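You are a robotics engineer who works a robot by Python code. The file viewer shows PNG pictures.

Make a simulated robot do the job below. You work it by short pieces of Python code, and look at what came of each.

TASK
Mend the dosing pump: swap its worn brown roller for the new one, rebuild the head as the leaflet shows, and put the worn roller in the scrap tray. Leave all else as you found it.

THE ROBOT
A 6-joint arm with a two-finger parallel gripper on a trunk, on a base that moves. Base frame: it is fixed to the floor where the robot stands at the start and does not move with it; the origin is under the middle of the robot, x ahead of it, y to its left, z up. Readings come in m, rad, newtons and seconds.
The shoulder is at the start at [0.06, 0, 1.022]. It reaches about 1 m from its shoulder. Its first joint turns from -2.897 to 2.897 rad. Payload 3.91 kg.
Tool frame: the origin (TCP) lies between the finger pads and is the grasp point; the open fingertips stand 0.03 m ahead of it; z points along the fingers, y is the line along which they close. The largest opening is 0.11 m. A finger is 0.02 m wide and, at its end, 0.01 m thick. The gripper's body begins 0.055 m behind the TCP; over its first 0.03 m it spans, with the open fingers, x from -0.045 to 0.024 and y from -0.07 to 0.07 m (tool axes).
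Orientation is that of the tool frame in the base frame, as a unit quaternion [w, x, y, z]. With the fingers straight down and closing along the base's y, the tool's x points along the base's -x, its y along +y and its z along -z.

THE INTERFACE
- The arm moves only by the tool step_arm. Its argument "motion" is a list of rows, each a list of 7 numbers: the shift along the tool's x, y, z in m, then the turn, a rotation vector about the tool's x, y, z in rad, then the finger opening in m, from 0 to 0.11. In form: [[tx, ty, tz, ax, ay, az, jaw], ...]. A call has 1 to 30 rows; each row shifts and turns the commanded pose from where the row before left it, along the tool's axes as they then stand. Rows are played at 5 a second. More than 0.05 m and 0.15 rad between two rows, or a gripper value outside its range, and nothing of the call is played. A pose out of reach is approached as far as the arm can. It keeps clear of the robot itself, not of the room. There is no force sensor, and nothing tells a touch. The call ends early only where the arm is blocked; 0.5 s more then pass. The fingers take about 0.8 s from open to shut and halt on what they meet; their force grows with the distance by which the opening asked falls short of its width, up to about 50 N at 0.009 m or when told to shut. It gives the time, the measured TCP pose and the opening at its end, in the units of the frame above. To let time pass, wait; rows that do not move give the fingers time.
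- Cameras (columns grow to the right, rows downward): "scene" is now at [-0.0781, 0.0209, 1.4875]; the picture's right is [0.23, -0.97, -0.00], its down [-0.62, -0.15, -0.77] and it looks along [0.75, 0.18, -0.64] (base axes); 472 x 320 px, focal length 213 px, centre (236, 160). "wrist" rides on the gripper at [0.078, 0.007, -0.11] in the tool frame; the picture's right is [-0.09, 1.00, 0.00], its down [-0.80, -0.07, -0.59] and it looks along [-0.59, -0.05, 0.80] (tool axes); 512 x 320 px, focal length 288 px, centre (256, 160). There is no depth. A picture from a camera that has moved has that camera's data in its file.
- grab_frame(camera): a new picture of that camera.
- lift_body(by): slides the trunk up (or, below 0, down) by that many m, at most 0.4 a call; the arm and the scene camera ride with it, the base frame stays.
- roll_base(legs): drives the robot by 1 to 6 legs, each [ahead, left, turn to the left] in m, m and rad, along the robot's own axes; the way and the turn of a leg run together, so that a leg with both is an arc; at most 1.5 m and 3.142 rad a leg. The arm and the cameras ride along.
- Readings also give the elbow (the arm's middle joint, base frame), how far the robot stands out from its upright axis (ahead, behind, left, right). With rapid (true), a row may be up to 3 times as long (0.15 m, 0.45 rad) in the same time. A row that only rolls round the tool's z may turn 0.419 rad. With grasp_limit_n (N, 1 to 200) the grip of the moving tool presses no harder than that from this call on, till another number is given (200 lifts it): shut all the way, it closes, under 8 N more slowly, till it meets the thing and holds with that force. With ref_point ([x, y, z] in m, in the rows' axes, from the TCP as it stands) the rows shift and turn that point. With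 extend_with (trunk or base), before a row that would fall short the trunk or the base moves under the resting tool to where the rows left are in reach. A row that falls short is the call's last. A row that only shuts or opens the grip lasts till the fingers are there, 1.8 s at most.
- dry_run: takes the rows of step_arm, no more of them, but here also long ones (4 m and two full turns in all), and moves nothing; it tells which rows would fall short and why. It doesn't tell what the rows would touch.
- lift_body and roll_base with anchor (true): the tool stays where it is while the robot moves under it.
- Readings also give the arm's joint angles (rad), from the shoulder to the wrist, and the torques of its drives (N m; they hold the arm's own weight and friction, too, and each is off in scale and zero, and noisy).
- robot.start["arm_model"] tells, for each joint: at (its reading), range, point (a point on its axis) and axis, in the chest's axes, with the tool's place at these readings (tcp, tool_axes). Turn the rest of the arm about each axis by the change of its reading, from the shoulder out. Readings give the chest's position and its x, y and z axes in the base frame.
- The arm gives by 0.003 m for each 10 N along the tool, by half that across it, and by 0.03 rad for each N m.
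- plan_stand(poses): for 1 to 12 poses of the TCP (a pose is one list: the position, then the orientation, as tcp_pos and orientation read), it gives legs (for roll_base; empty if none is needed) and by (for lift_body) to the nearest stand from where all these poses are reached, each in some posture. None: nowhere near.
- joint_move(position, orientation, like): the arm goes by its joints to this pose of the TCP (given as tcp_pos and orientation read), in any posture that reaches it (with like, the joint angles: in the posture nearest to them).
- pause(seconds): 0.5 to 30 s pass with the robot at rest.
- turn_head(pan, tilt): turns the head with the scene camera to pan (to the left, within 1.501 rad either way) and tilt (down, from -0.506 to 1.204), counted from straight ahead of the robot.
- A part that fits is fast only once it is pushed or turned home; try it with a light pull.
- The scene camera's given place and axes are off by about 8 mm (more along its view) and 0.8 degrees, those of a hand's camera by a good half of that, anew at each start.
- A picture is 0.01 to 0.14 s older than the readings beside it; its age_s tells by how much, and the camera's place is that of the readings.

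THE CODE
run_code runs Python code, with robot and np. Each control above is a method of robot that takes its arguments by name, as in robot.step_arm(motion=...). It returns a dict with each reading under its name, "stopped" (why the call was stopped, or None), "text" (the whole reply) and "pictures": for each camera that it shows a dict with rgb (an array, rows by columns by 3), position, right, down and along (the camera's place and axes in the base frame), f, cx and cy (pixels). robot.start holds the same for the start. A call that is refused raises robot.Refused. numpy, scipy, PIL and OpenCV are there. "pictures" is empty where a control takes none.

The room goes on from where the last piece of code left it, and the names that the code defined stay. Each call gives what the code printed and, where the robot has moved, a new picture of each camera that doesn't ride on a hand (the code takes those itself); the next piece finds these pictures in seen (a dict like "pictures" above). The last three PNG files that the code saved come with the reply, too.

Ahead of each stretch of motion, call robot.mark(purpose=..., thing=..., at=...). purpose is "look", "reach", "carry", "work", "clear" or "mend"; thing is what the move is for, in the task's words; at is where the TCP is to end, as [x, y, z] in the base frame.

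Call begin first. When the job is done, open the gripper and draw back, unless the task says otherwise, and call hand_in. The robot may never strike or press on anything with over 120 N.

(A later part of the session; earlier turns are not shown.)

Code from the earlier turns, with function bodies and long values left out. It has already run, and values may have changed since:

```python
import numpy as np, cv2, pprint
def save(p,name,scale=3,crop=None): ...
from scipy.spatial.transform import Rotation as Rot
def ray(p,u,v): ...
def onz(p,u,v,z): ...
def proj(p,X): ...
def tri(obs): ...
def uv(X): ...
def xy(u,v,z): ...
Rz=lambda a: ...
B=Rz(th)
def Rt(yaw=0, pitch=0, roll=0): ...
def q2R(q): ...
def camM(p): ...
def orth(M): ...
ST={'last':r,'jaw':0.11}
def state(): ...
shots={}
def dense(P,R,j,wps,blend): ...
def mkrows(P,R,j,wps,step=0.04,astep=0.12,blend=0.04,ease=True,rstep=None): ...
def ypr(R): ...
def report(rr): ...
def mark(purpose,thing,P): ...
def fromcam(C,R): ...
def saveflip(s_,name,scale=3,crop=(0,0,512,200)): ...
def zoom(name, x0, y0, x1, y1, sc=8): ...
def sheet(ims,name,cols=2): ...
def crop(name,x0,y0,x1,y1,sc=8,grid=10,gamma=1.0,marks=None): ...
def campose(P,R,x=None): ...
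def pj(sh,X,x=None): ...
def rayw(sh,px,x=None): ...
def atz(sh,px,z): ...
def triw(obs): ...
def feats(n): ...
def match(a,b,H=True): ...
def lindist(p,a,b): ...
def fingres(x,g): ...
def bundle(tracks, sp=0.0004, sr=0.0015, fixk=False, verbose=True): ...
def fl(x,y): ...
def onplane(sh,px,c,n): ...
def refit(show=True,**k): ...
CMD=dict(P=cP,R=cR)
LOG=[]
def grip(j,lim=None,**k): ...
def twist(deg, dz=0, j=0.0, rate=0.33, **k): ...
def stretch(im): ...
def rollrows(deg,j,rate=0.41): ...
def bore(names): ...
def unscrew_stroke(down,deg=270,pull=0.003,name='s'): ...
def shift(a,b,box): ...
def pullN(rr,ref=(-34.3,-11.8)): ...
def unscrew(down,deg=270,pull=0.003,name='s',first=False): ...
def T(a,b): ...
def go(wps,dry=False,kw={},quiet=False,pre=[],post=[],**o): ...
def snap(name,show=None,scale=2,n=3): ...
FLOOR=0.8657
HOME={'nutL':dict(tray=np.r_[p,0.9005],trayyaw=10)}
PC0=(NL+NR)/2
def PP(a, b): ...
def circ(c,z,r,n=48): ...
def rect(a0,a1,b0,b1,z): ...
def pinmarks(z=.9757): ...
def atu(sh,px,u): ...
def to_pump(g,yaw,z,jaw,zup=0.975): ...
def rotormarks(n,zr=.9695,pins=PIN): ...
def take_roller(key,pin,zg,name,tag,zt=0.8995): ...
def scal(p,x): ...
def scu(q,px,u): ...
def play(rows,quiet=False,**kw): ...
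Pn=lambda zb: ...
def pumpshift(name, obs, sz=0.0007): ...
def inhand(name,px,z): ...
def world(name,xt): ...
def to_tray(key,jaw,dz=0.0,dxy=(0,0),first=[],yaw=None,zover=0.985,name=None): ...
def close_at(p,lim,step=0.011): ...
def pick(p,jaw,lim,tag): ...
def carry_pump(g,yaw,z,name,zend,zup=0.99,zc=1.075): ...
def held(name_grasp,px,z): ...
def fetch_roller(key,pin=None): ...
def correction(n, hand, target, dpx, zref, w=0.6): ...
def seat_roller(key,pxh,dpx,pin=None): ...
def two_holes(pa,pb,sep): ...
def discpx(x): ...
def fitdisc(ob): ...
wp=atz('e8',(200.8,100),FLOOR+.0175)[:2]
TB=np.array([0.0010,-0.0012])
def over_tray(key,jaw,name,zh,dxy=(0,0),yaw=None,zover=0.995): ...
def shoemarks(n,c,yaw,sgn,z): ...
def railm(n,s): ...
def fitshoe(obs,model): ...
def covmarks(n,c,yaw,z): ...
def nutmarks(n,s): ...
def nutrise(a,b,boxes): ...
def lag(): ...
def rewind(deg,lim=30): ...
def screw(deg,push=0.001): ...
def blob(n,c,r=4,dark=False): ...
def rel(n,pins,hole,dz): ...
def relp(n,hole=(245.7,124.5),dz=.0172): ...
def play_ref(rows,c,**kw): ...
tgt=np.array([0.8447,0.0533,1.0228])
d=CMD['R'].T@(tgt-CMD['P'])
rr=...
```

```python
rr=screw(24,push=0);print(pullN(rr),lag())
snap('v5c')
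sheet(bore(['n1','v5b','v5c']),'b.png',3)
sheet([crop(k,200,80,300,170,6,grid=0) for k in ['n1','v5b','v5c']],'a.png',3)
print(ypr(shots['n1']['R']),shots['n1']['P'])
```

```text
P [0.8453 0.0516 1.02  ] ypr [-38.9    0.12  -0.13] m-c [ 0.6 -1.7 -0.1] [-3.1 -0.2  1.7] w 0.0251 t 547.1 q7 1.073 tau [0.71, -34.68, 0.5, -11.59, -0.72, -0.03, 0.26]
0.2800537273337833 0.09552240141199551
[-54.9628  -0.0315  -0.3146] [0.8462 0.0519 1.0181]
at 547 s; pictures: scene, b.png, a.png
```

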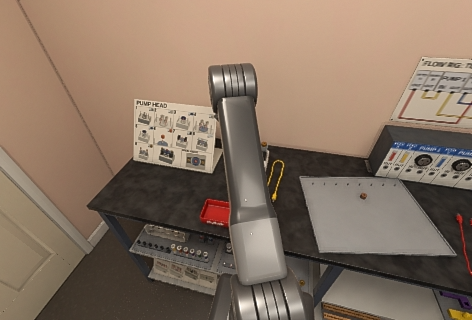

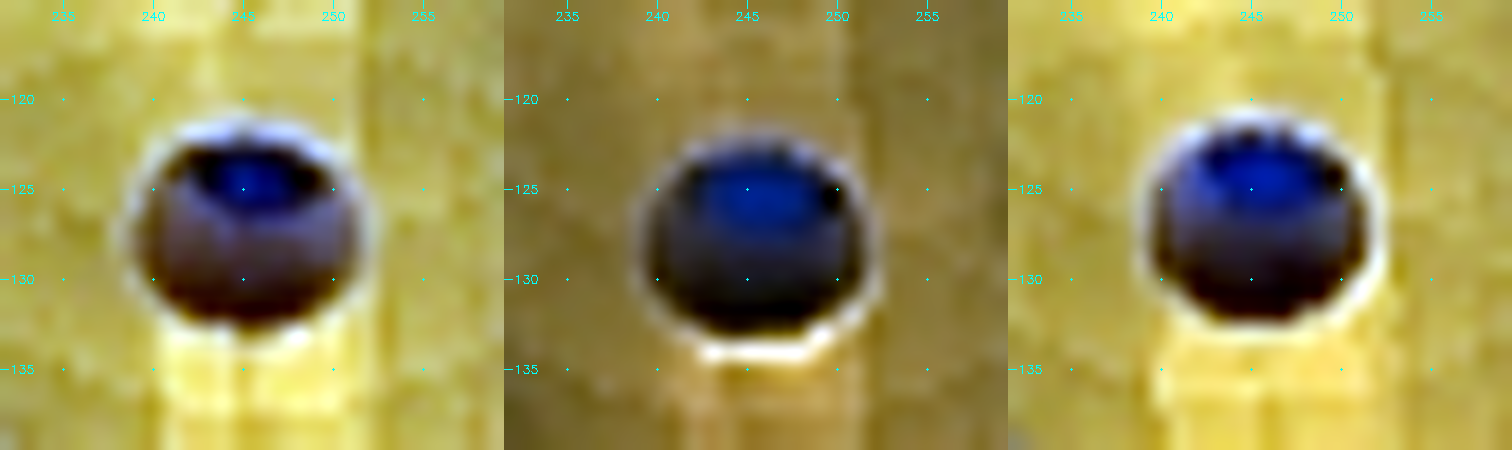

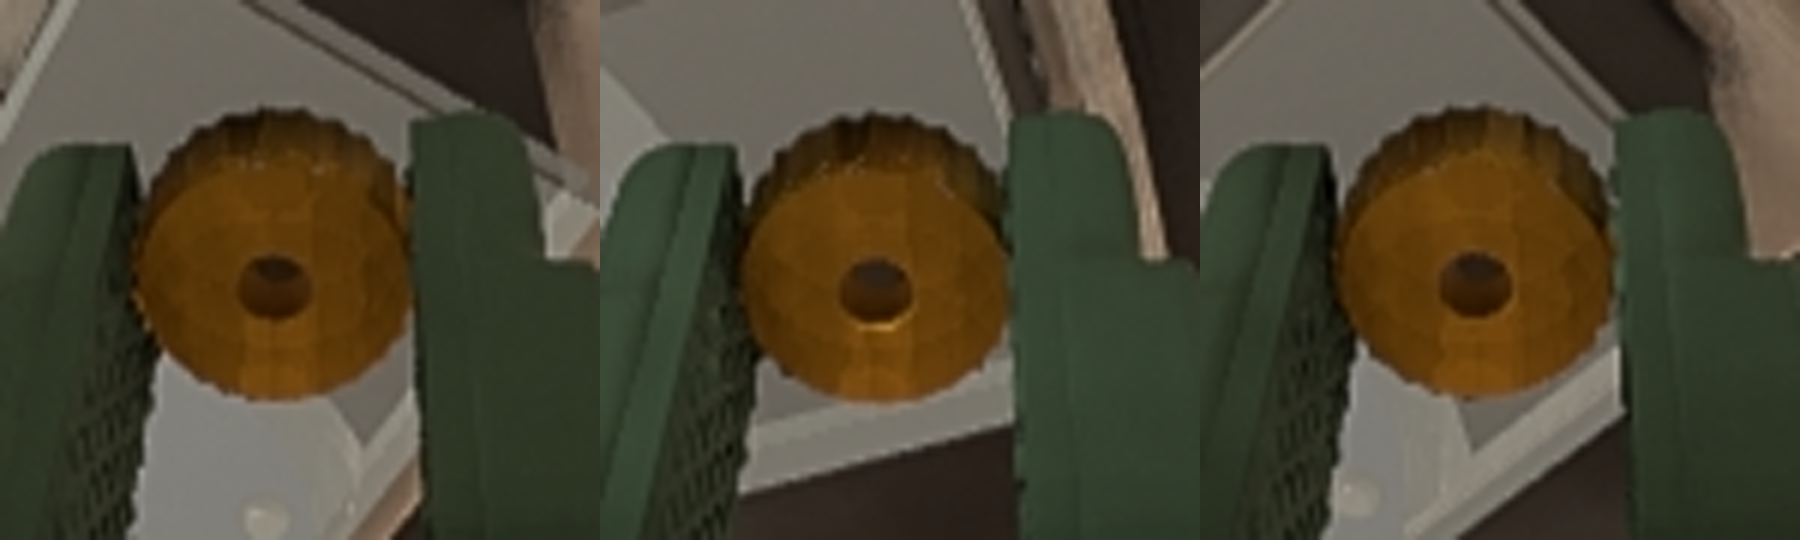

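```python
mark('clear','left brass nut',CMD['P'])
grip(0.036,quiet=True)
print(wp,TB)
HOME['wornnow']={'tray':np.array([0.7355-TB[0],-0.5036-TB[1],0.899]),'trayyaw':-10}
p=over_tray('wornnow',0.040,'worn brown roller',0.940)
snap('w20')
n='w20'
q=np.array([0.7355,-0.5036])
sheet([crop(n,0,0,512,320,2,grid=0,marks=[pj(n,circ(q,FLOOR+0.02,.0105)),pj(n,circ(q,FLOOR,.0105))])],'a.png',1)
sheet([crop(n,200,50,300,150,8,marks=[pj(n,circ(q,FLOOR+0.02,.0105)),pj(n,circ(q,FLOOR,.0105))])],'b.png',1)
```

```text
[ 0.7355 -0.5036] [ 0.001  -0.0012]
P [ 0.7343 -0.5047  0.9406] ypr [-10.1    0.04  -0.32] m-c [-0.2 -2.3  0.6] [-5.5  0.3 -1.7] w 0.04 t 552.9 q7 -0.304 tau [-0.21, -34.34, 0.95, -9.62, -0.67, -0.12, 0.2]
at 553 s; pictures: scene, a.png, b.png
```

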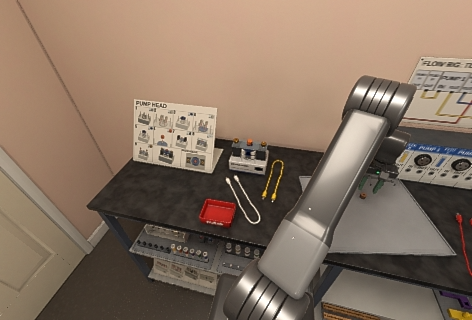

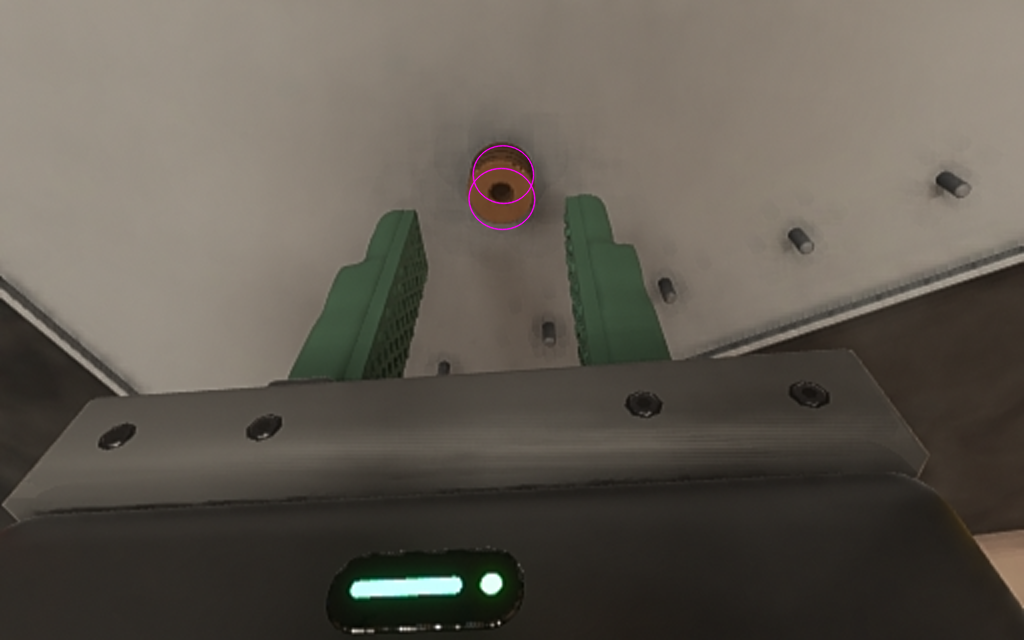

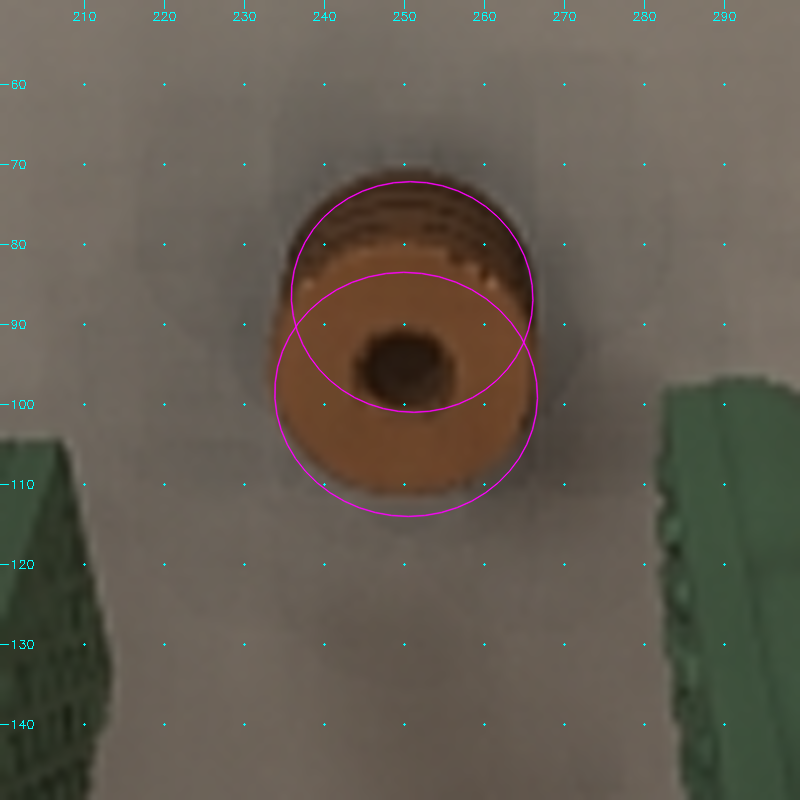

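```python
pic=robot.grab_frame(camera='scene')['pictures']['scene']
sheet([crop(pic['rgb'],180,130,300,240,10)],'a.png',1)
def satz(pic,px,z):
    d=np.array(pic['along'])+np.array(pic['right'])*(px[0]-pic['cx'])/pic['f']+np.array(pic['down'])*(px[1]-pic['cy'])/pic['f']
    o=np.array(pic['position']);return B.T@(o+d*(z-o[2])/d[2])
print(satz(pic,(250,141),1.0055))
```

```text
[0.8906 0.     1.0055]
at 553 s; pictures: a.png
```

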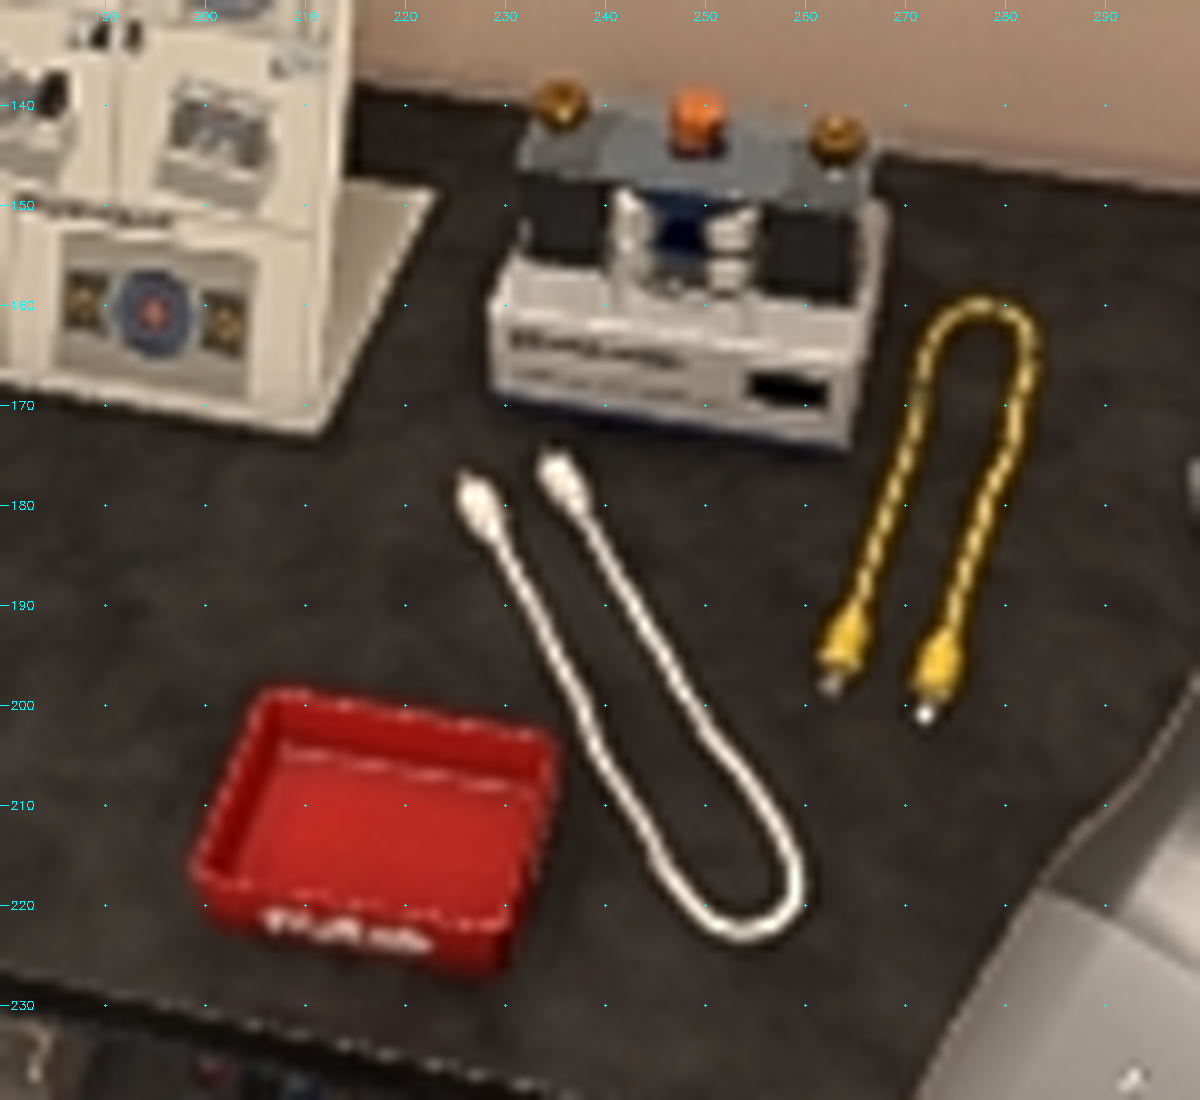

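```python
def redn(im):
    im=im.astype(int);return ((im[...,0]>90)&(im[...,0]>3*im[...,1])&(im[...,0]>3*im[...,2])).sum()
L=sorted([(redn(s['rgb']),k) for k,s in shots.items() if 'P' in s and s['rgb'].shape[1]==512],reverse=True)[:12]
for r_,k in L: print(r_,k,shots[k]['P'],np.round(ypr(shots[k]['R'])))
from scipy.optimize import least_squares
pts=[((249.2,140.0),[*PC0[:2],1.0055]),((235.5,139.3),[*PP(0,.0628),1.0025]),((263.1,142.7),[*PP(0,-.0628),1.0025]),((363,195),[0.7355,-0.5036,0.88])]
def cam(x):
    Rr=Rot.from_rotvec(x[:3]).as_matrix();return dict(pic,position=np.array(pic['position'])+x[3:6],right=Rr@pic['right'],down=Rr@pic['down'],along=Rr@pic['along'])
def spj(c,X):
    d=B@np.array(X)-c['position'];return np.array([d@c['right'],d@c['down']])/(d@c['along'])*c['f']+[c['cx'],c['cy']]
f=least_squares(lambda x:np.r_[np.concatenate([spj(cam(x),X)-px for px,X in pts])/.7,x[:3]/.014,x[3:]/.01],np.zeros(6))
print(f.x,f.fun)
c=cam(f.x)
rim=[satz(c,px,0.893) for px in [(205.8,198.3),(235.3,203),(230.2,222.3),(198.6,217)]]
print(np.round(rim,4),np.mean(rim,0))
print(satz(c,(229,227.5),0.862),satz(c,(200.5,222),0.862))
ks=[k for _,k in L[:4]]
sheet([crop(k,0,0,512,320,1.0 if 0 else 1,grid=0,marks=[pj(k,np.array(rim+rim[:1]))]) for k in ks],'a.png',2)
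```

```text
2514 d2 [ 0.8433 -0.0715  1.0718] [89. -0.  0.]
2495 d7 [ 0.8431 -0.0699  1.0725] [89.  0.  0.]
1508 u5j [ 0.8436 -0.0739  1.0196] [-145.    0.   -0.]
1371 d0 [ 0.8427 -0.071   1.042 ] [89. -0.  0.]
463 w1 [ 0.3709 -0.3375  1.1742] [-12.  -0.   0.]
390 r0 [ 0.8447 -0.0766  1.0498] [-152.    0.    0.]
313 v5a [0.8457 0.0516 1.0195] [140.  -0.  -0.]
281 FL8 [0.8226 0.0104 0.9836] [134.  -0.  -0.]
250 FL7 [0.8233 0.0089 0.9849] [134.  -0.  -0.]
240 f0 [ 0.8441 -0.0108  1.0426] [89. -0. -0.]
220 k2 [ 0.845  -0.0126  1.0437] [89.  0.  0.]
212 w2 [ 0.5724 -0.3992  1.1742] [-0. -0.  0.]
[ 0.0011  0.0196 -0.0084  0.0037 -0.0034 -0.0163] [ 0.2154  0.5271  0.4216 -0.2927  0.1567  0.1183 -0.5803 -0.0077  0.0779  1.4035 -0.6007  0.3689 -0.342  -1.6277]
[[ 0.5727  0.114   0.893 ]
 [ 0.575  -0.0064  0.893 ]
 [ 0.4868 -0.0078  0.893 ]
 [ 0.4836  0.1113  0.893 ]] [0.5295 0.0528 0.893 ]
[ 0.484 -0.003  0.862] [0.4836 0.1078 0.862 ]
at 553 s; pictures: a.png
```

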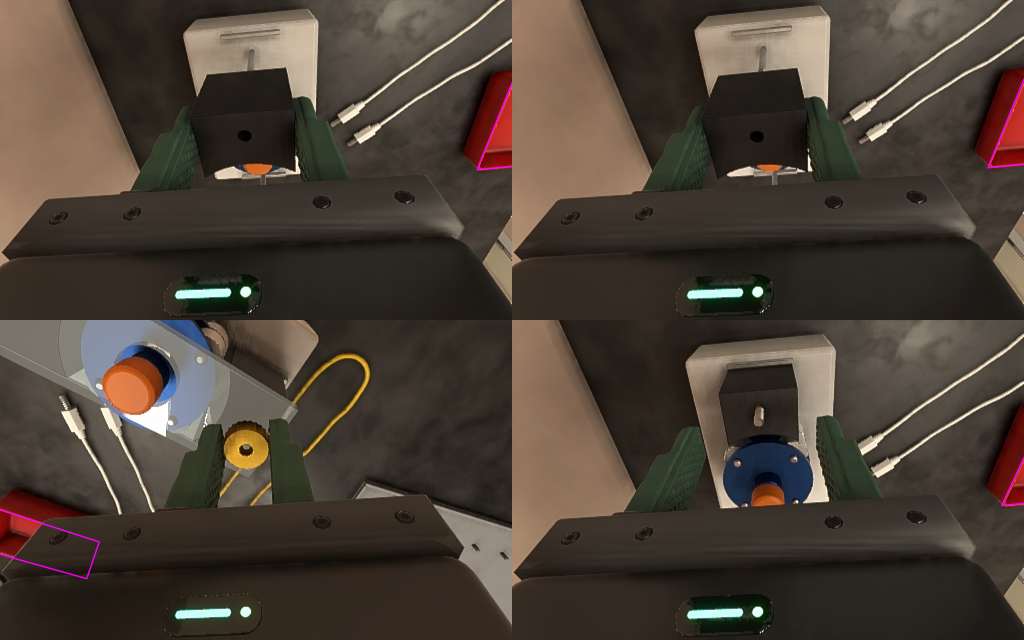

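```python
SC=np.array([0.5295,0.053])
p=np.array([0.7338,-0.5023,0.899])
go([(p,None),([*p[:2],0.975],None),([*SC,0.985],Rt(0)),([*SC,0.902],None)],dry=True)
```

```text
20 every row is in reach
at 553 s; pictures: scene
```

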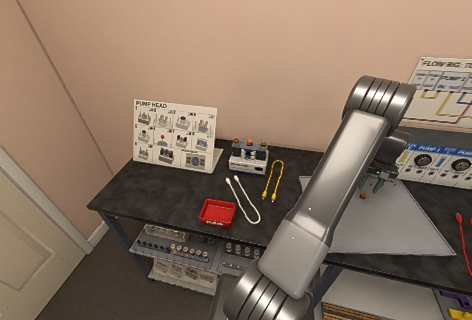

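```python
rr=pick(p,0.036,25,'w21')
assert 0.016<rr['width']<0.025
mark('carry','worn brown roller',[*SC,0.901])
rr=go([([*p[:2],0.975],None),([*SC,0.985],Rt(0)),([*SC,0.935],None)],blend=[0.04,0.035])
snap('w22')
n='w22'
sheet([crop(n,0,0,512,320,2,grid=0,marks=[pj(n,np.array(rim+rim[:1]))])],'a.png',1)
sheet([crop(k,200,70,300,170,8) for k in ['w21','w22']],'b.png',2)
```

```text
P [ 0.7336 -0.5041  0.8991] ypr [-9.74  0.11  0.02] m-c [-0.2 -1.8  0.1] [ 0.  -1.9  4.6] w 0.0208 t 556.1 q7 -0.316 tau [0.17, -34.21, 0.87, -9.4, -0.65, -0.05, 0.27]
P [0.5299 0.0494 0.935 ] ypr [ 0.18  0.13 -0.34] m-c [ 0.4 -3.6  0. ] [-6.  -2.2  3.2] w 0.0208 t 561.1 q7 0.712 tau [0.19, -21.96, 0.76, -3.57, -0.38, -0.13, 0.17]
at 561 s; pictures: scene, a.png, b.png
```

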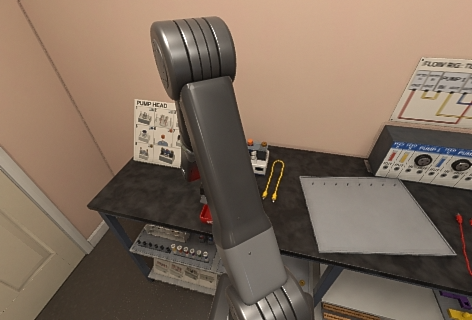

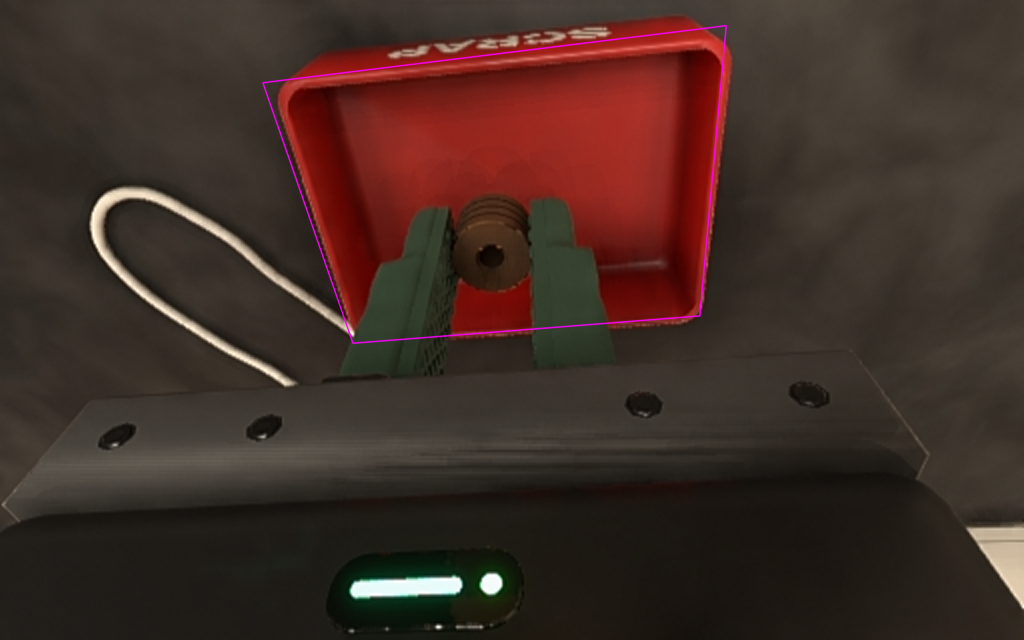

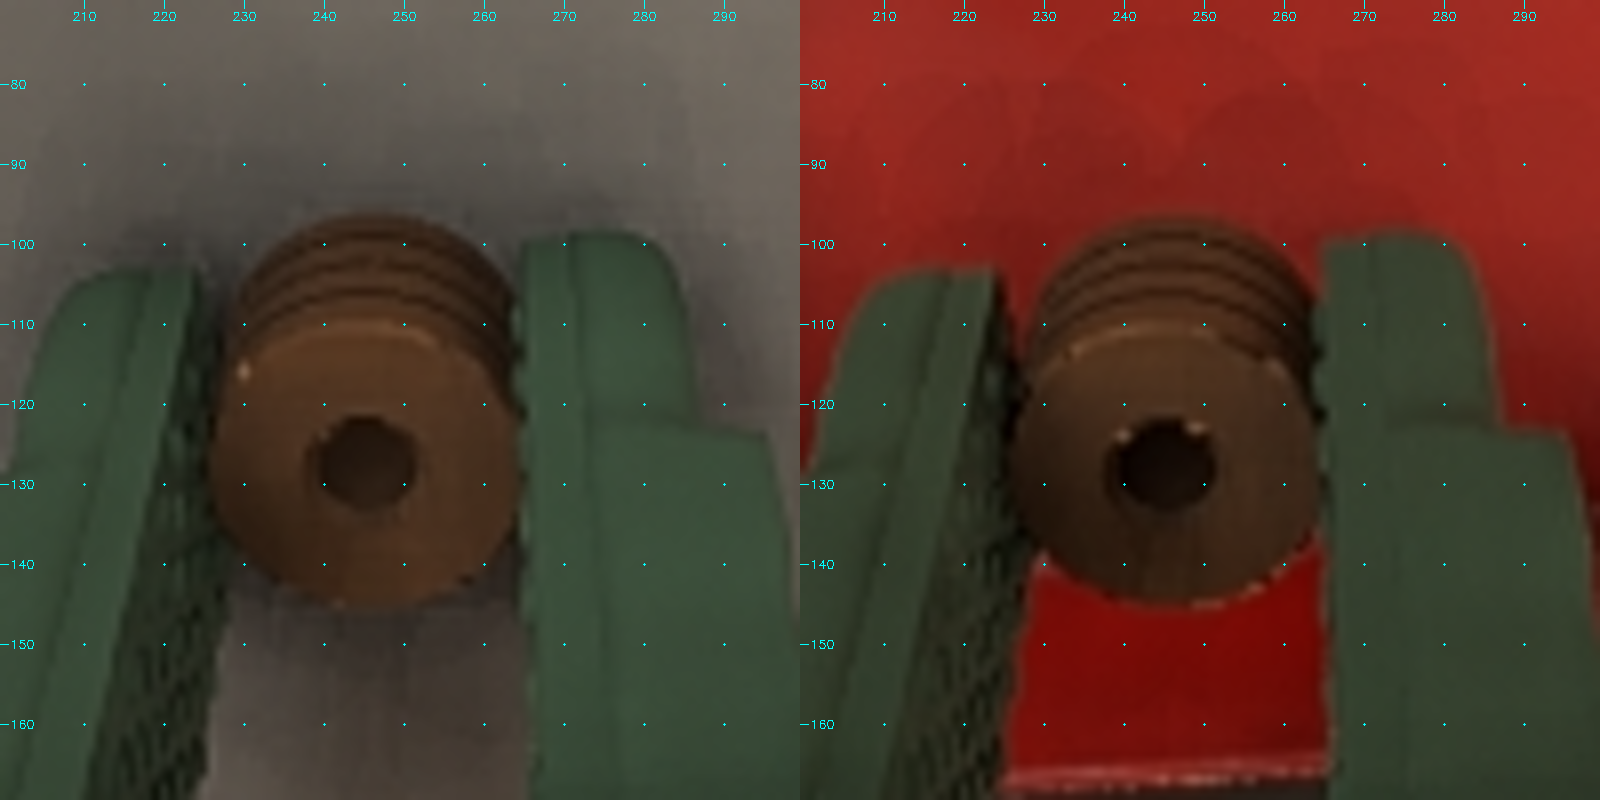

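```python
n='w22'
for z in [0.860,0.865,0.870]:
    print(z,atz(n,(320,132.5),z),atz(n,(338,60),z),atz(n,(178,80),z))
print(atz(n,(320,158),0.893),atz(n,(358,60),0.893),atz(n,(153,80),0.893))
t0=rr['joint torques']
rr=go([([*SC,0.9005],None)],step=0.011)
snap('w23')
print(t0,rr['joint torques'])
sheet([crop(k,200,70,300,170,8) for k in ['w21','w23']],'b.png',2)
sheet([crop('w23',0,0,512,320,2,grid=0,marks=[pj('w23',np.array(rim+rim[:1]))])],'a.png',1)
```

```text
0.86 [0.5721 0.0999 0.86  ] [0.5174 0.1092 0.86  ] [0.5218 0.0011 0.86  ]
0.865 [0.5689 0.099  0.865 ] [0.5157 0.108  0.865 ] [0.52   0.0027 0.865 ]
0.87 [0.5658 0.098  0.87  ] [0.514  0.1068 0.87  ] [0.5182 0.0043 0.87  ]
[0.5718 0.0944 0.893 ] [0.5072 0.112  0.893 ] [ 0.5087 -0.0025  0.893 ]
P [0.5289 0.05   0.8999] ypr [ 0.25  0.13 -0.27] m-c [-0.6 -3.  -0.6] [-4.7 -2.3  4.3] w 0.0208 t 562.5 q7 0.717 tau [0.94, -23.06, 0.67, -3.05, -0.22, -0.13, 0.18]
[0.19, -21.96, 0.76, -3.57, -0.38, -0.13, 0.17] [0.94, -23.06, 0.67, -3.05, -0.22, -0.13, 0.18]
at 563 s; pictures: scene, b.png, a.png
```

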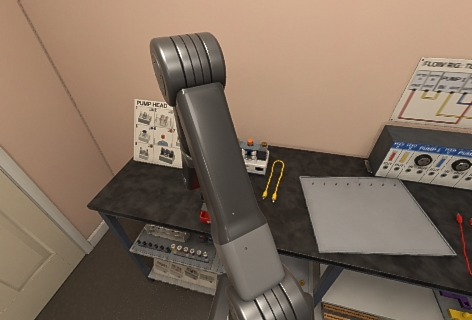

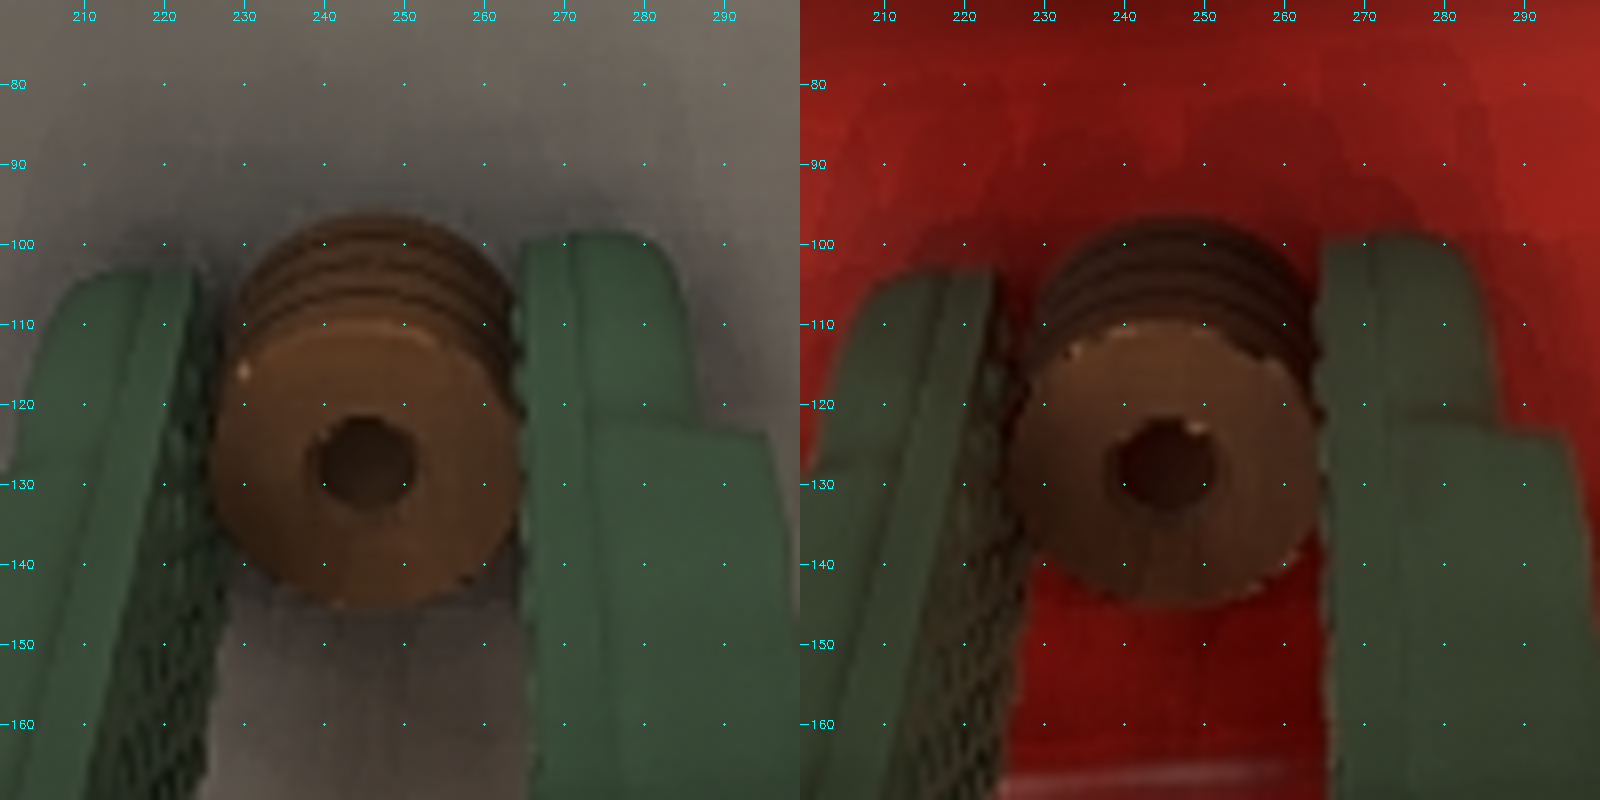

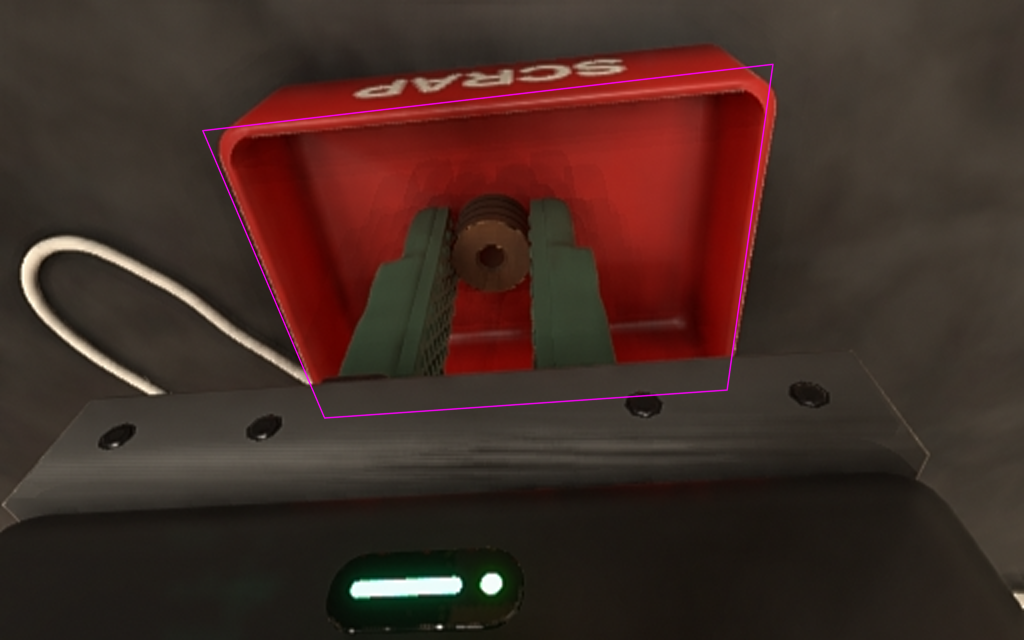

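```python
def ridge(n,x,y0,y1):
    g=shots[n]['rgb'][y0:y1,x-3:x+4,1].astype(float).mean(1);g=np.clip(g-(g.max()+np.median(g))/2,0,None);return y0+(g*np.arange(len(g))).sum()/g.sum()
a=(320,ridge('w22',320,125,140));b=(328,ridge('w23',328,155,170));print(a,b)
for z in [0.855,0.860,0.865,0.870]: print(z,atz('w22',a,z),atz('w23',b,z))
print(FLOOR)
```

```text
(320, np.float64(131.495)) (328, np.float64(161.25728155339806))
0.855 [0.5742 0.1009 0.855 ] [0.5762 0.1014 0.855 ]
0.86 [0.5712 0.0999 0.86  ] [0.5724 0.1002 0.86  ]
0.865 [0.5681 0.0989 0.865 ] [0.5685 0.099  0.865 ]
0.87 [0.565 0.098 0.87 ] [0.5647 0.0979 0.87  ]
0.8657
at 563 s; pictures: none, as the robot has not moved
```

```python
rr=play([[0,0,0.0016,0,0,0,0]])
mark('clear','worn brown roller',[0.52,0.0,1.06])
rr=go([([*SC,0.97],None),([0.52,0.0,1.06],None,0.06)],pre=[[0,0,0,0,0,0,0.04]],blend=[0.03])
snap('z0')
sheet([crop('z0',0,0,512,320,2,grid=0)],'a.png',1)
pic=robot.grab_frame(camera='scene')['pictures']['scene']
sheet([crop(pic['rgb'],0,0,472,320,3,grid=0)],'b.png',1)
```

```text
P [0.5289 0.0499 0.8973] ypr [ 0.08  0.21 -0.29] m-c [-0.6 -3.1 -1.6] [-5.1 -3.6  1.4] w 0.0208 t 563.3 q7 0.719 tau [0.07, -22.34, 0.37, -2.99, -0.3, -0.06, 0.21]
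P [ 0.5213 -0.0025  1.0603] ypr [ 0.21  0.47 -0.13] m-c [ 1.3 -2.5  0.3] [-2.3 -8.1  3.7] w 0.0598 t 566.3 q7 0.611 tau [0.14, -14.23, 0.83, -8.46, -0.55, -0.07, 0.16]
at 566 s; pictures: scene, a.png, b.png
```

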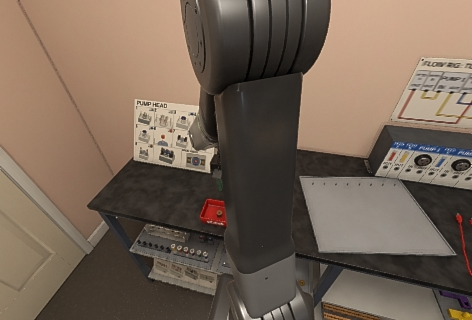

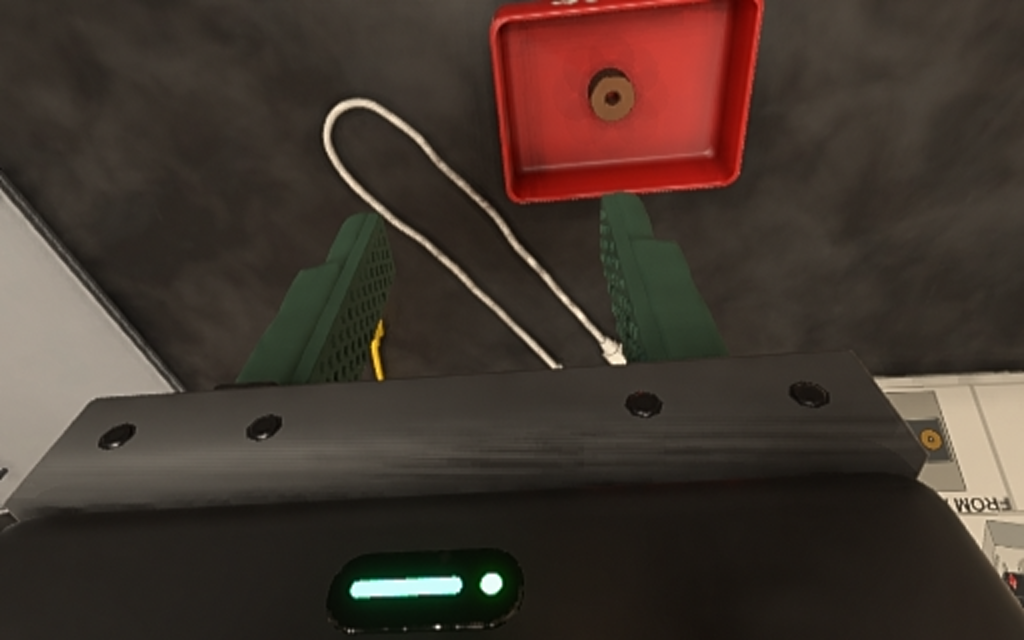

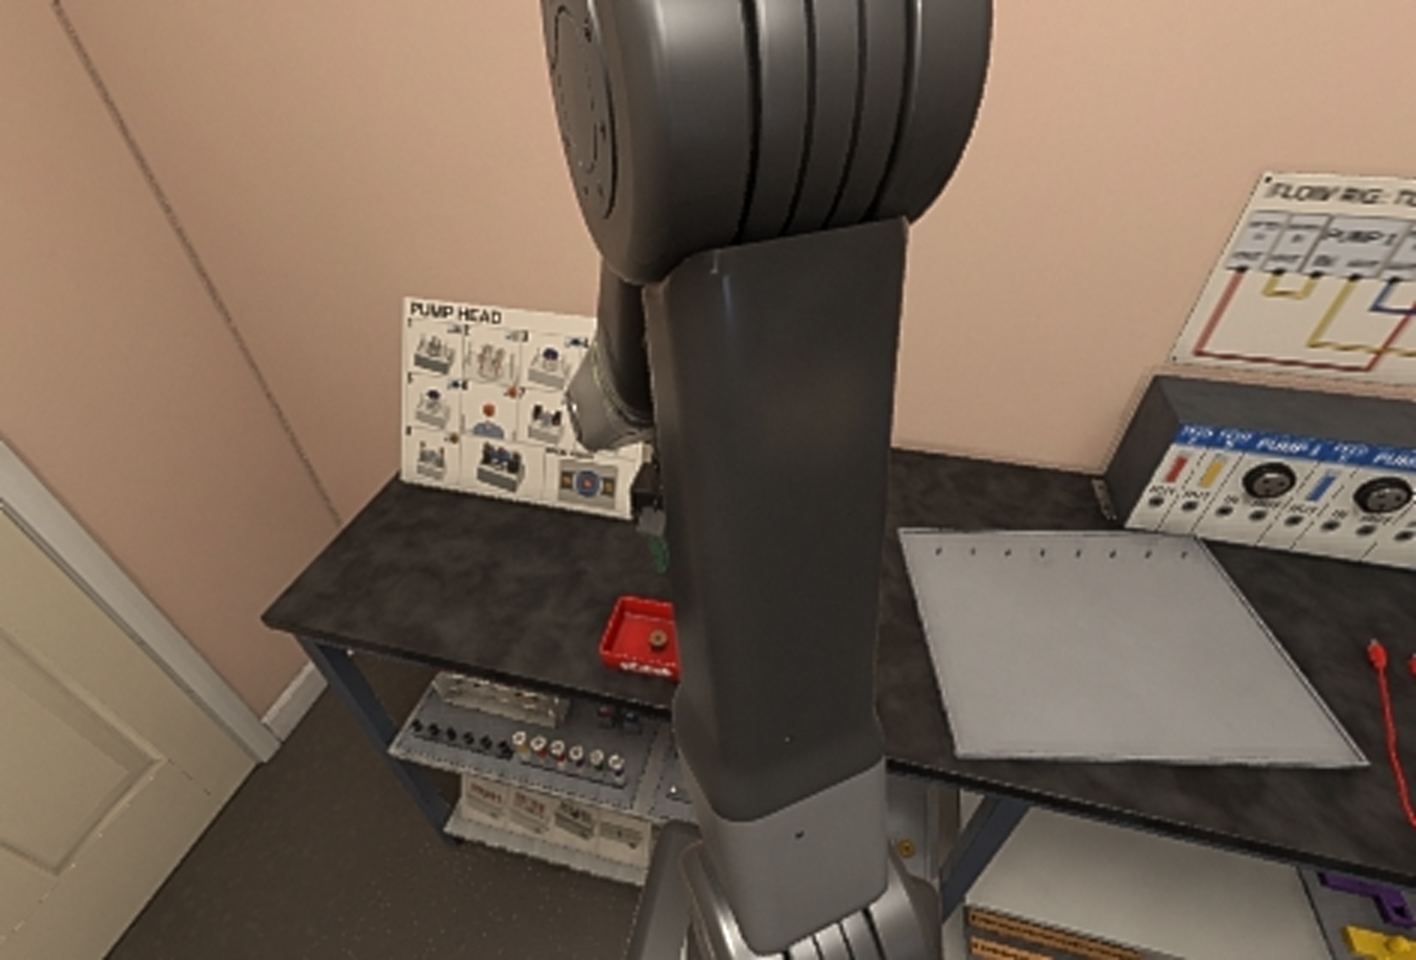

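```python
print(list(shots.keys())[:45])
import os,glob
print(sorted(glob.glob('*.png'),key=os.path.getmtime))
sheet([crop(k,0,0,512,320,1.0 if 0 else 1,grid=0) for k in [k for k in list(shots.keys())[:12] if shots[k]['rgb'].shape[1]<=512]],'a.png',3)
```

```text
['w0', 'w1', 'w2', 'pA', 'lB', 'lC', 'lD', 'h1', 'h2', 'n0', 'n1', 'n2', 'n3', 'n4', 'n5', 'n6', 'n7', 'n8', 'n9', 's3a', 's3b', 's3c', 's4a', 's4b', 's5a', 's5b', 't1', 't2', 't3', 'r0', 'r1', 'r1a', 'r1b', 'r2a', 'r2b', 'r3a', 'r3b', 'r4a', 'r4b', 't4', 't5', 'c0', 'c1', 'c2', 'c3']
['c.png', 'a.png', 'b.png']
at 566 s; pictures: a.png
```

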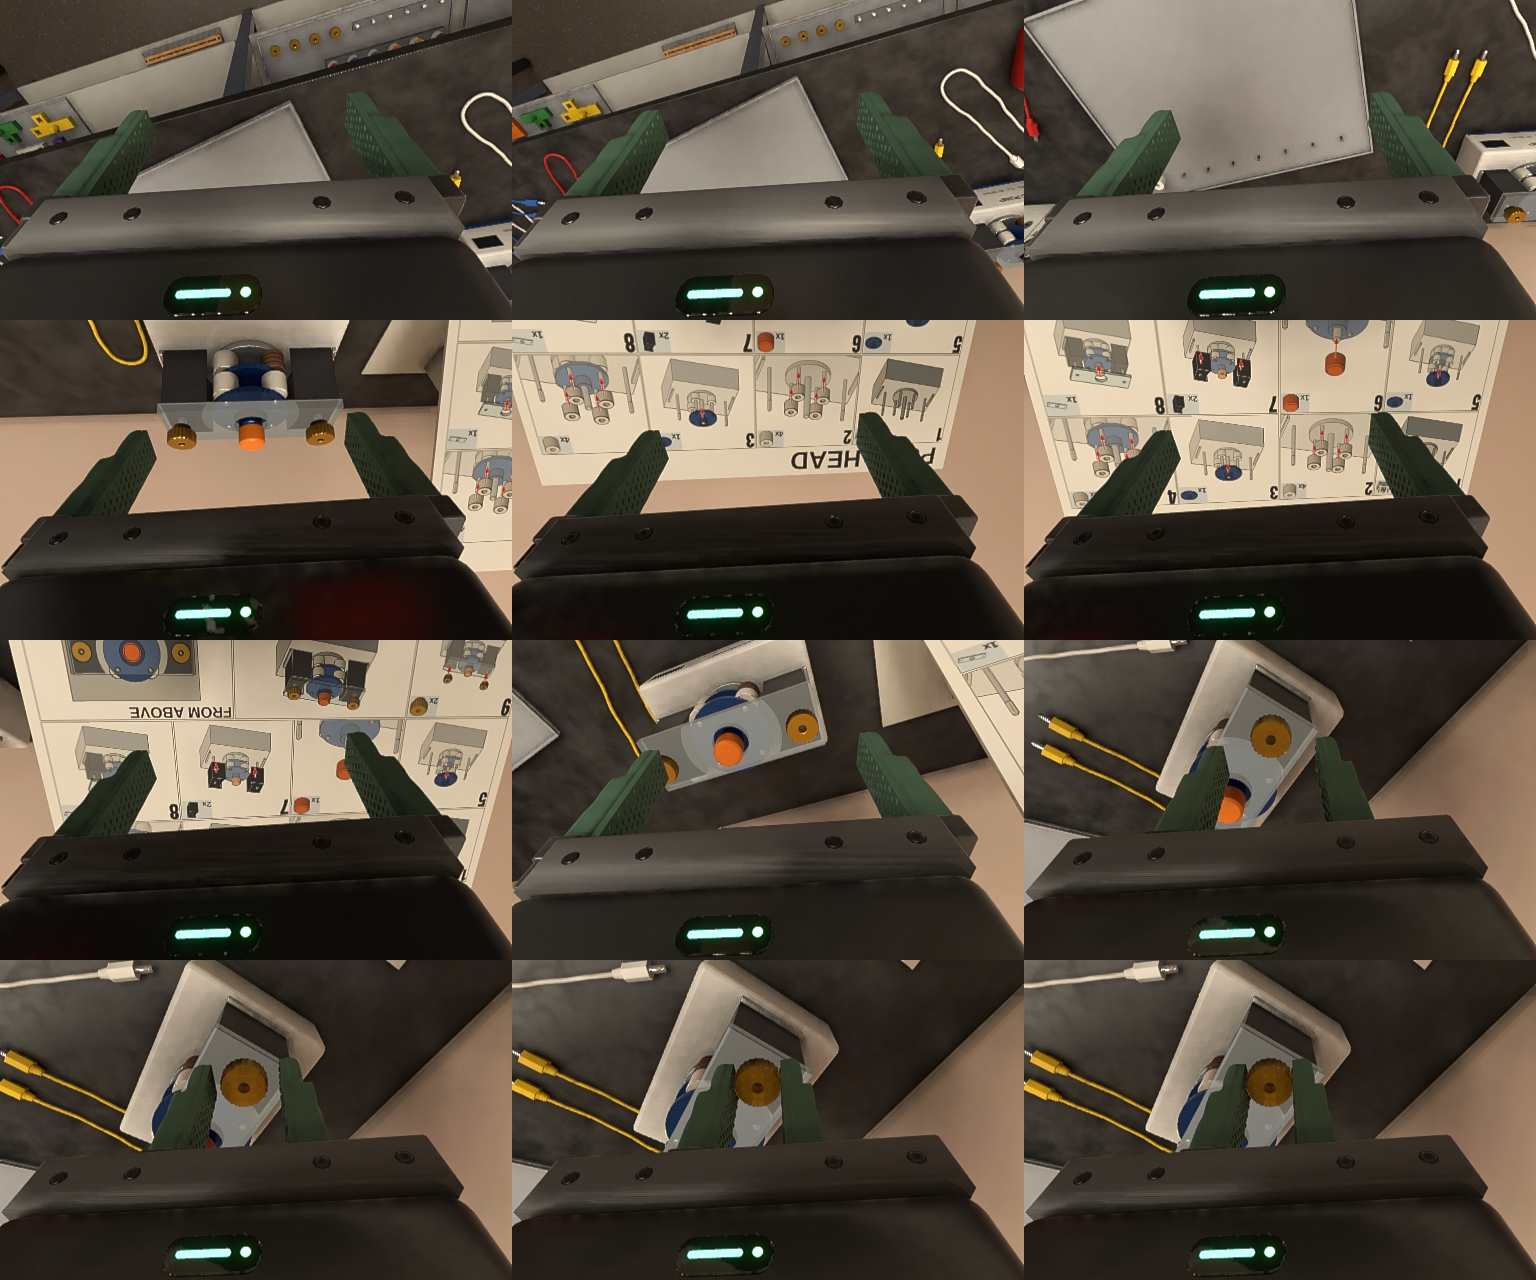

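Request:
hand_in()

```text
Handed in.
```

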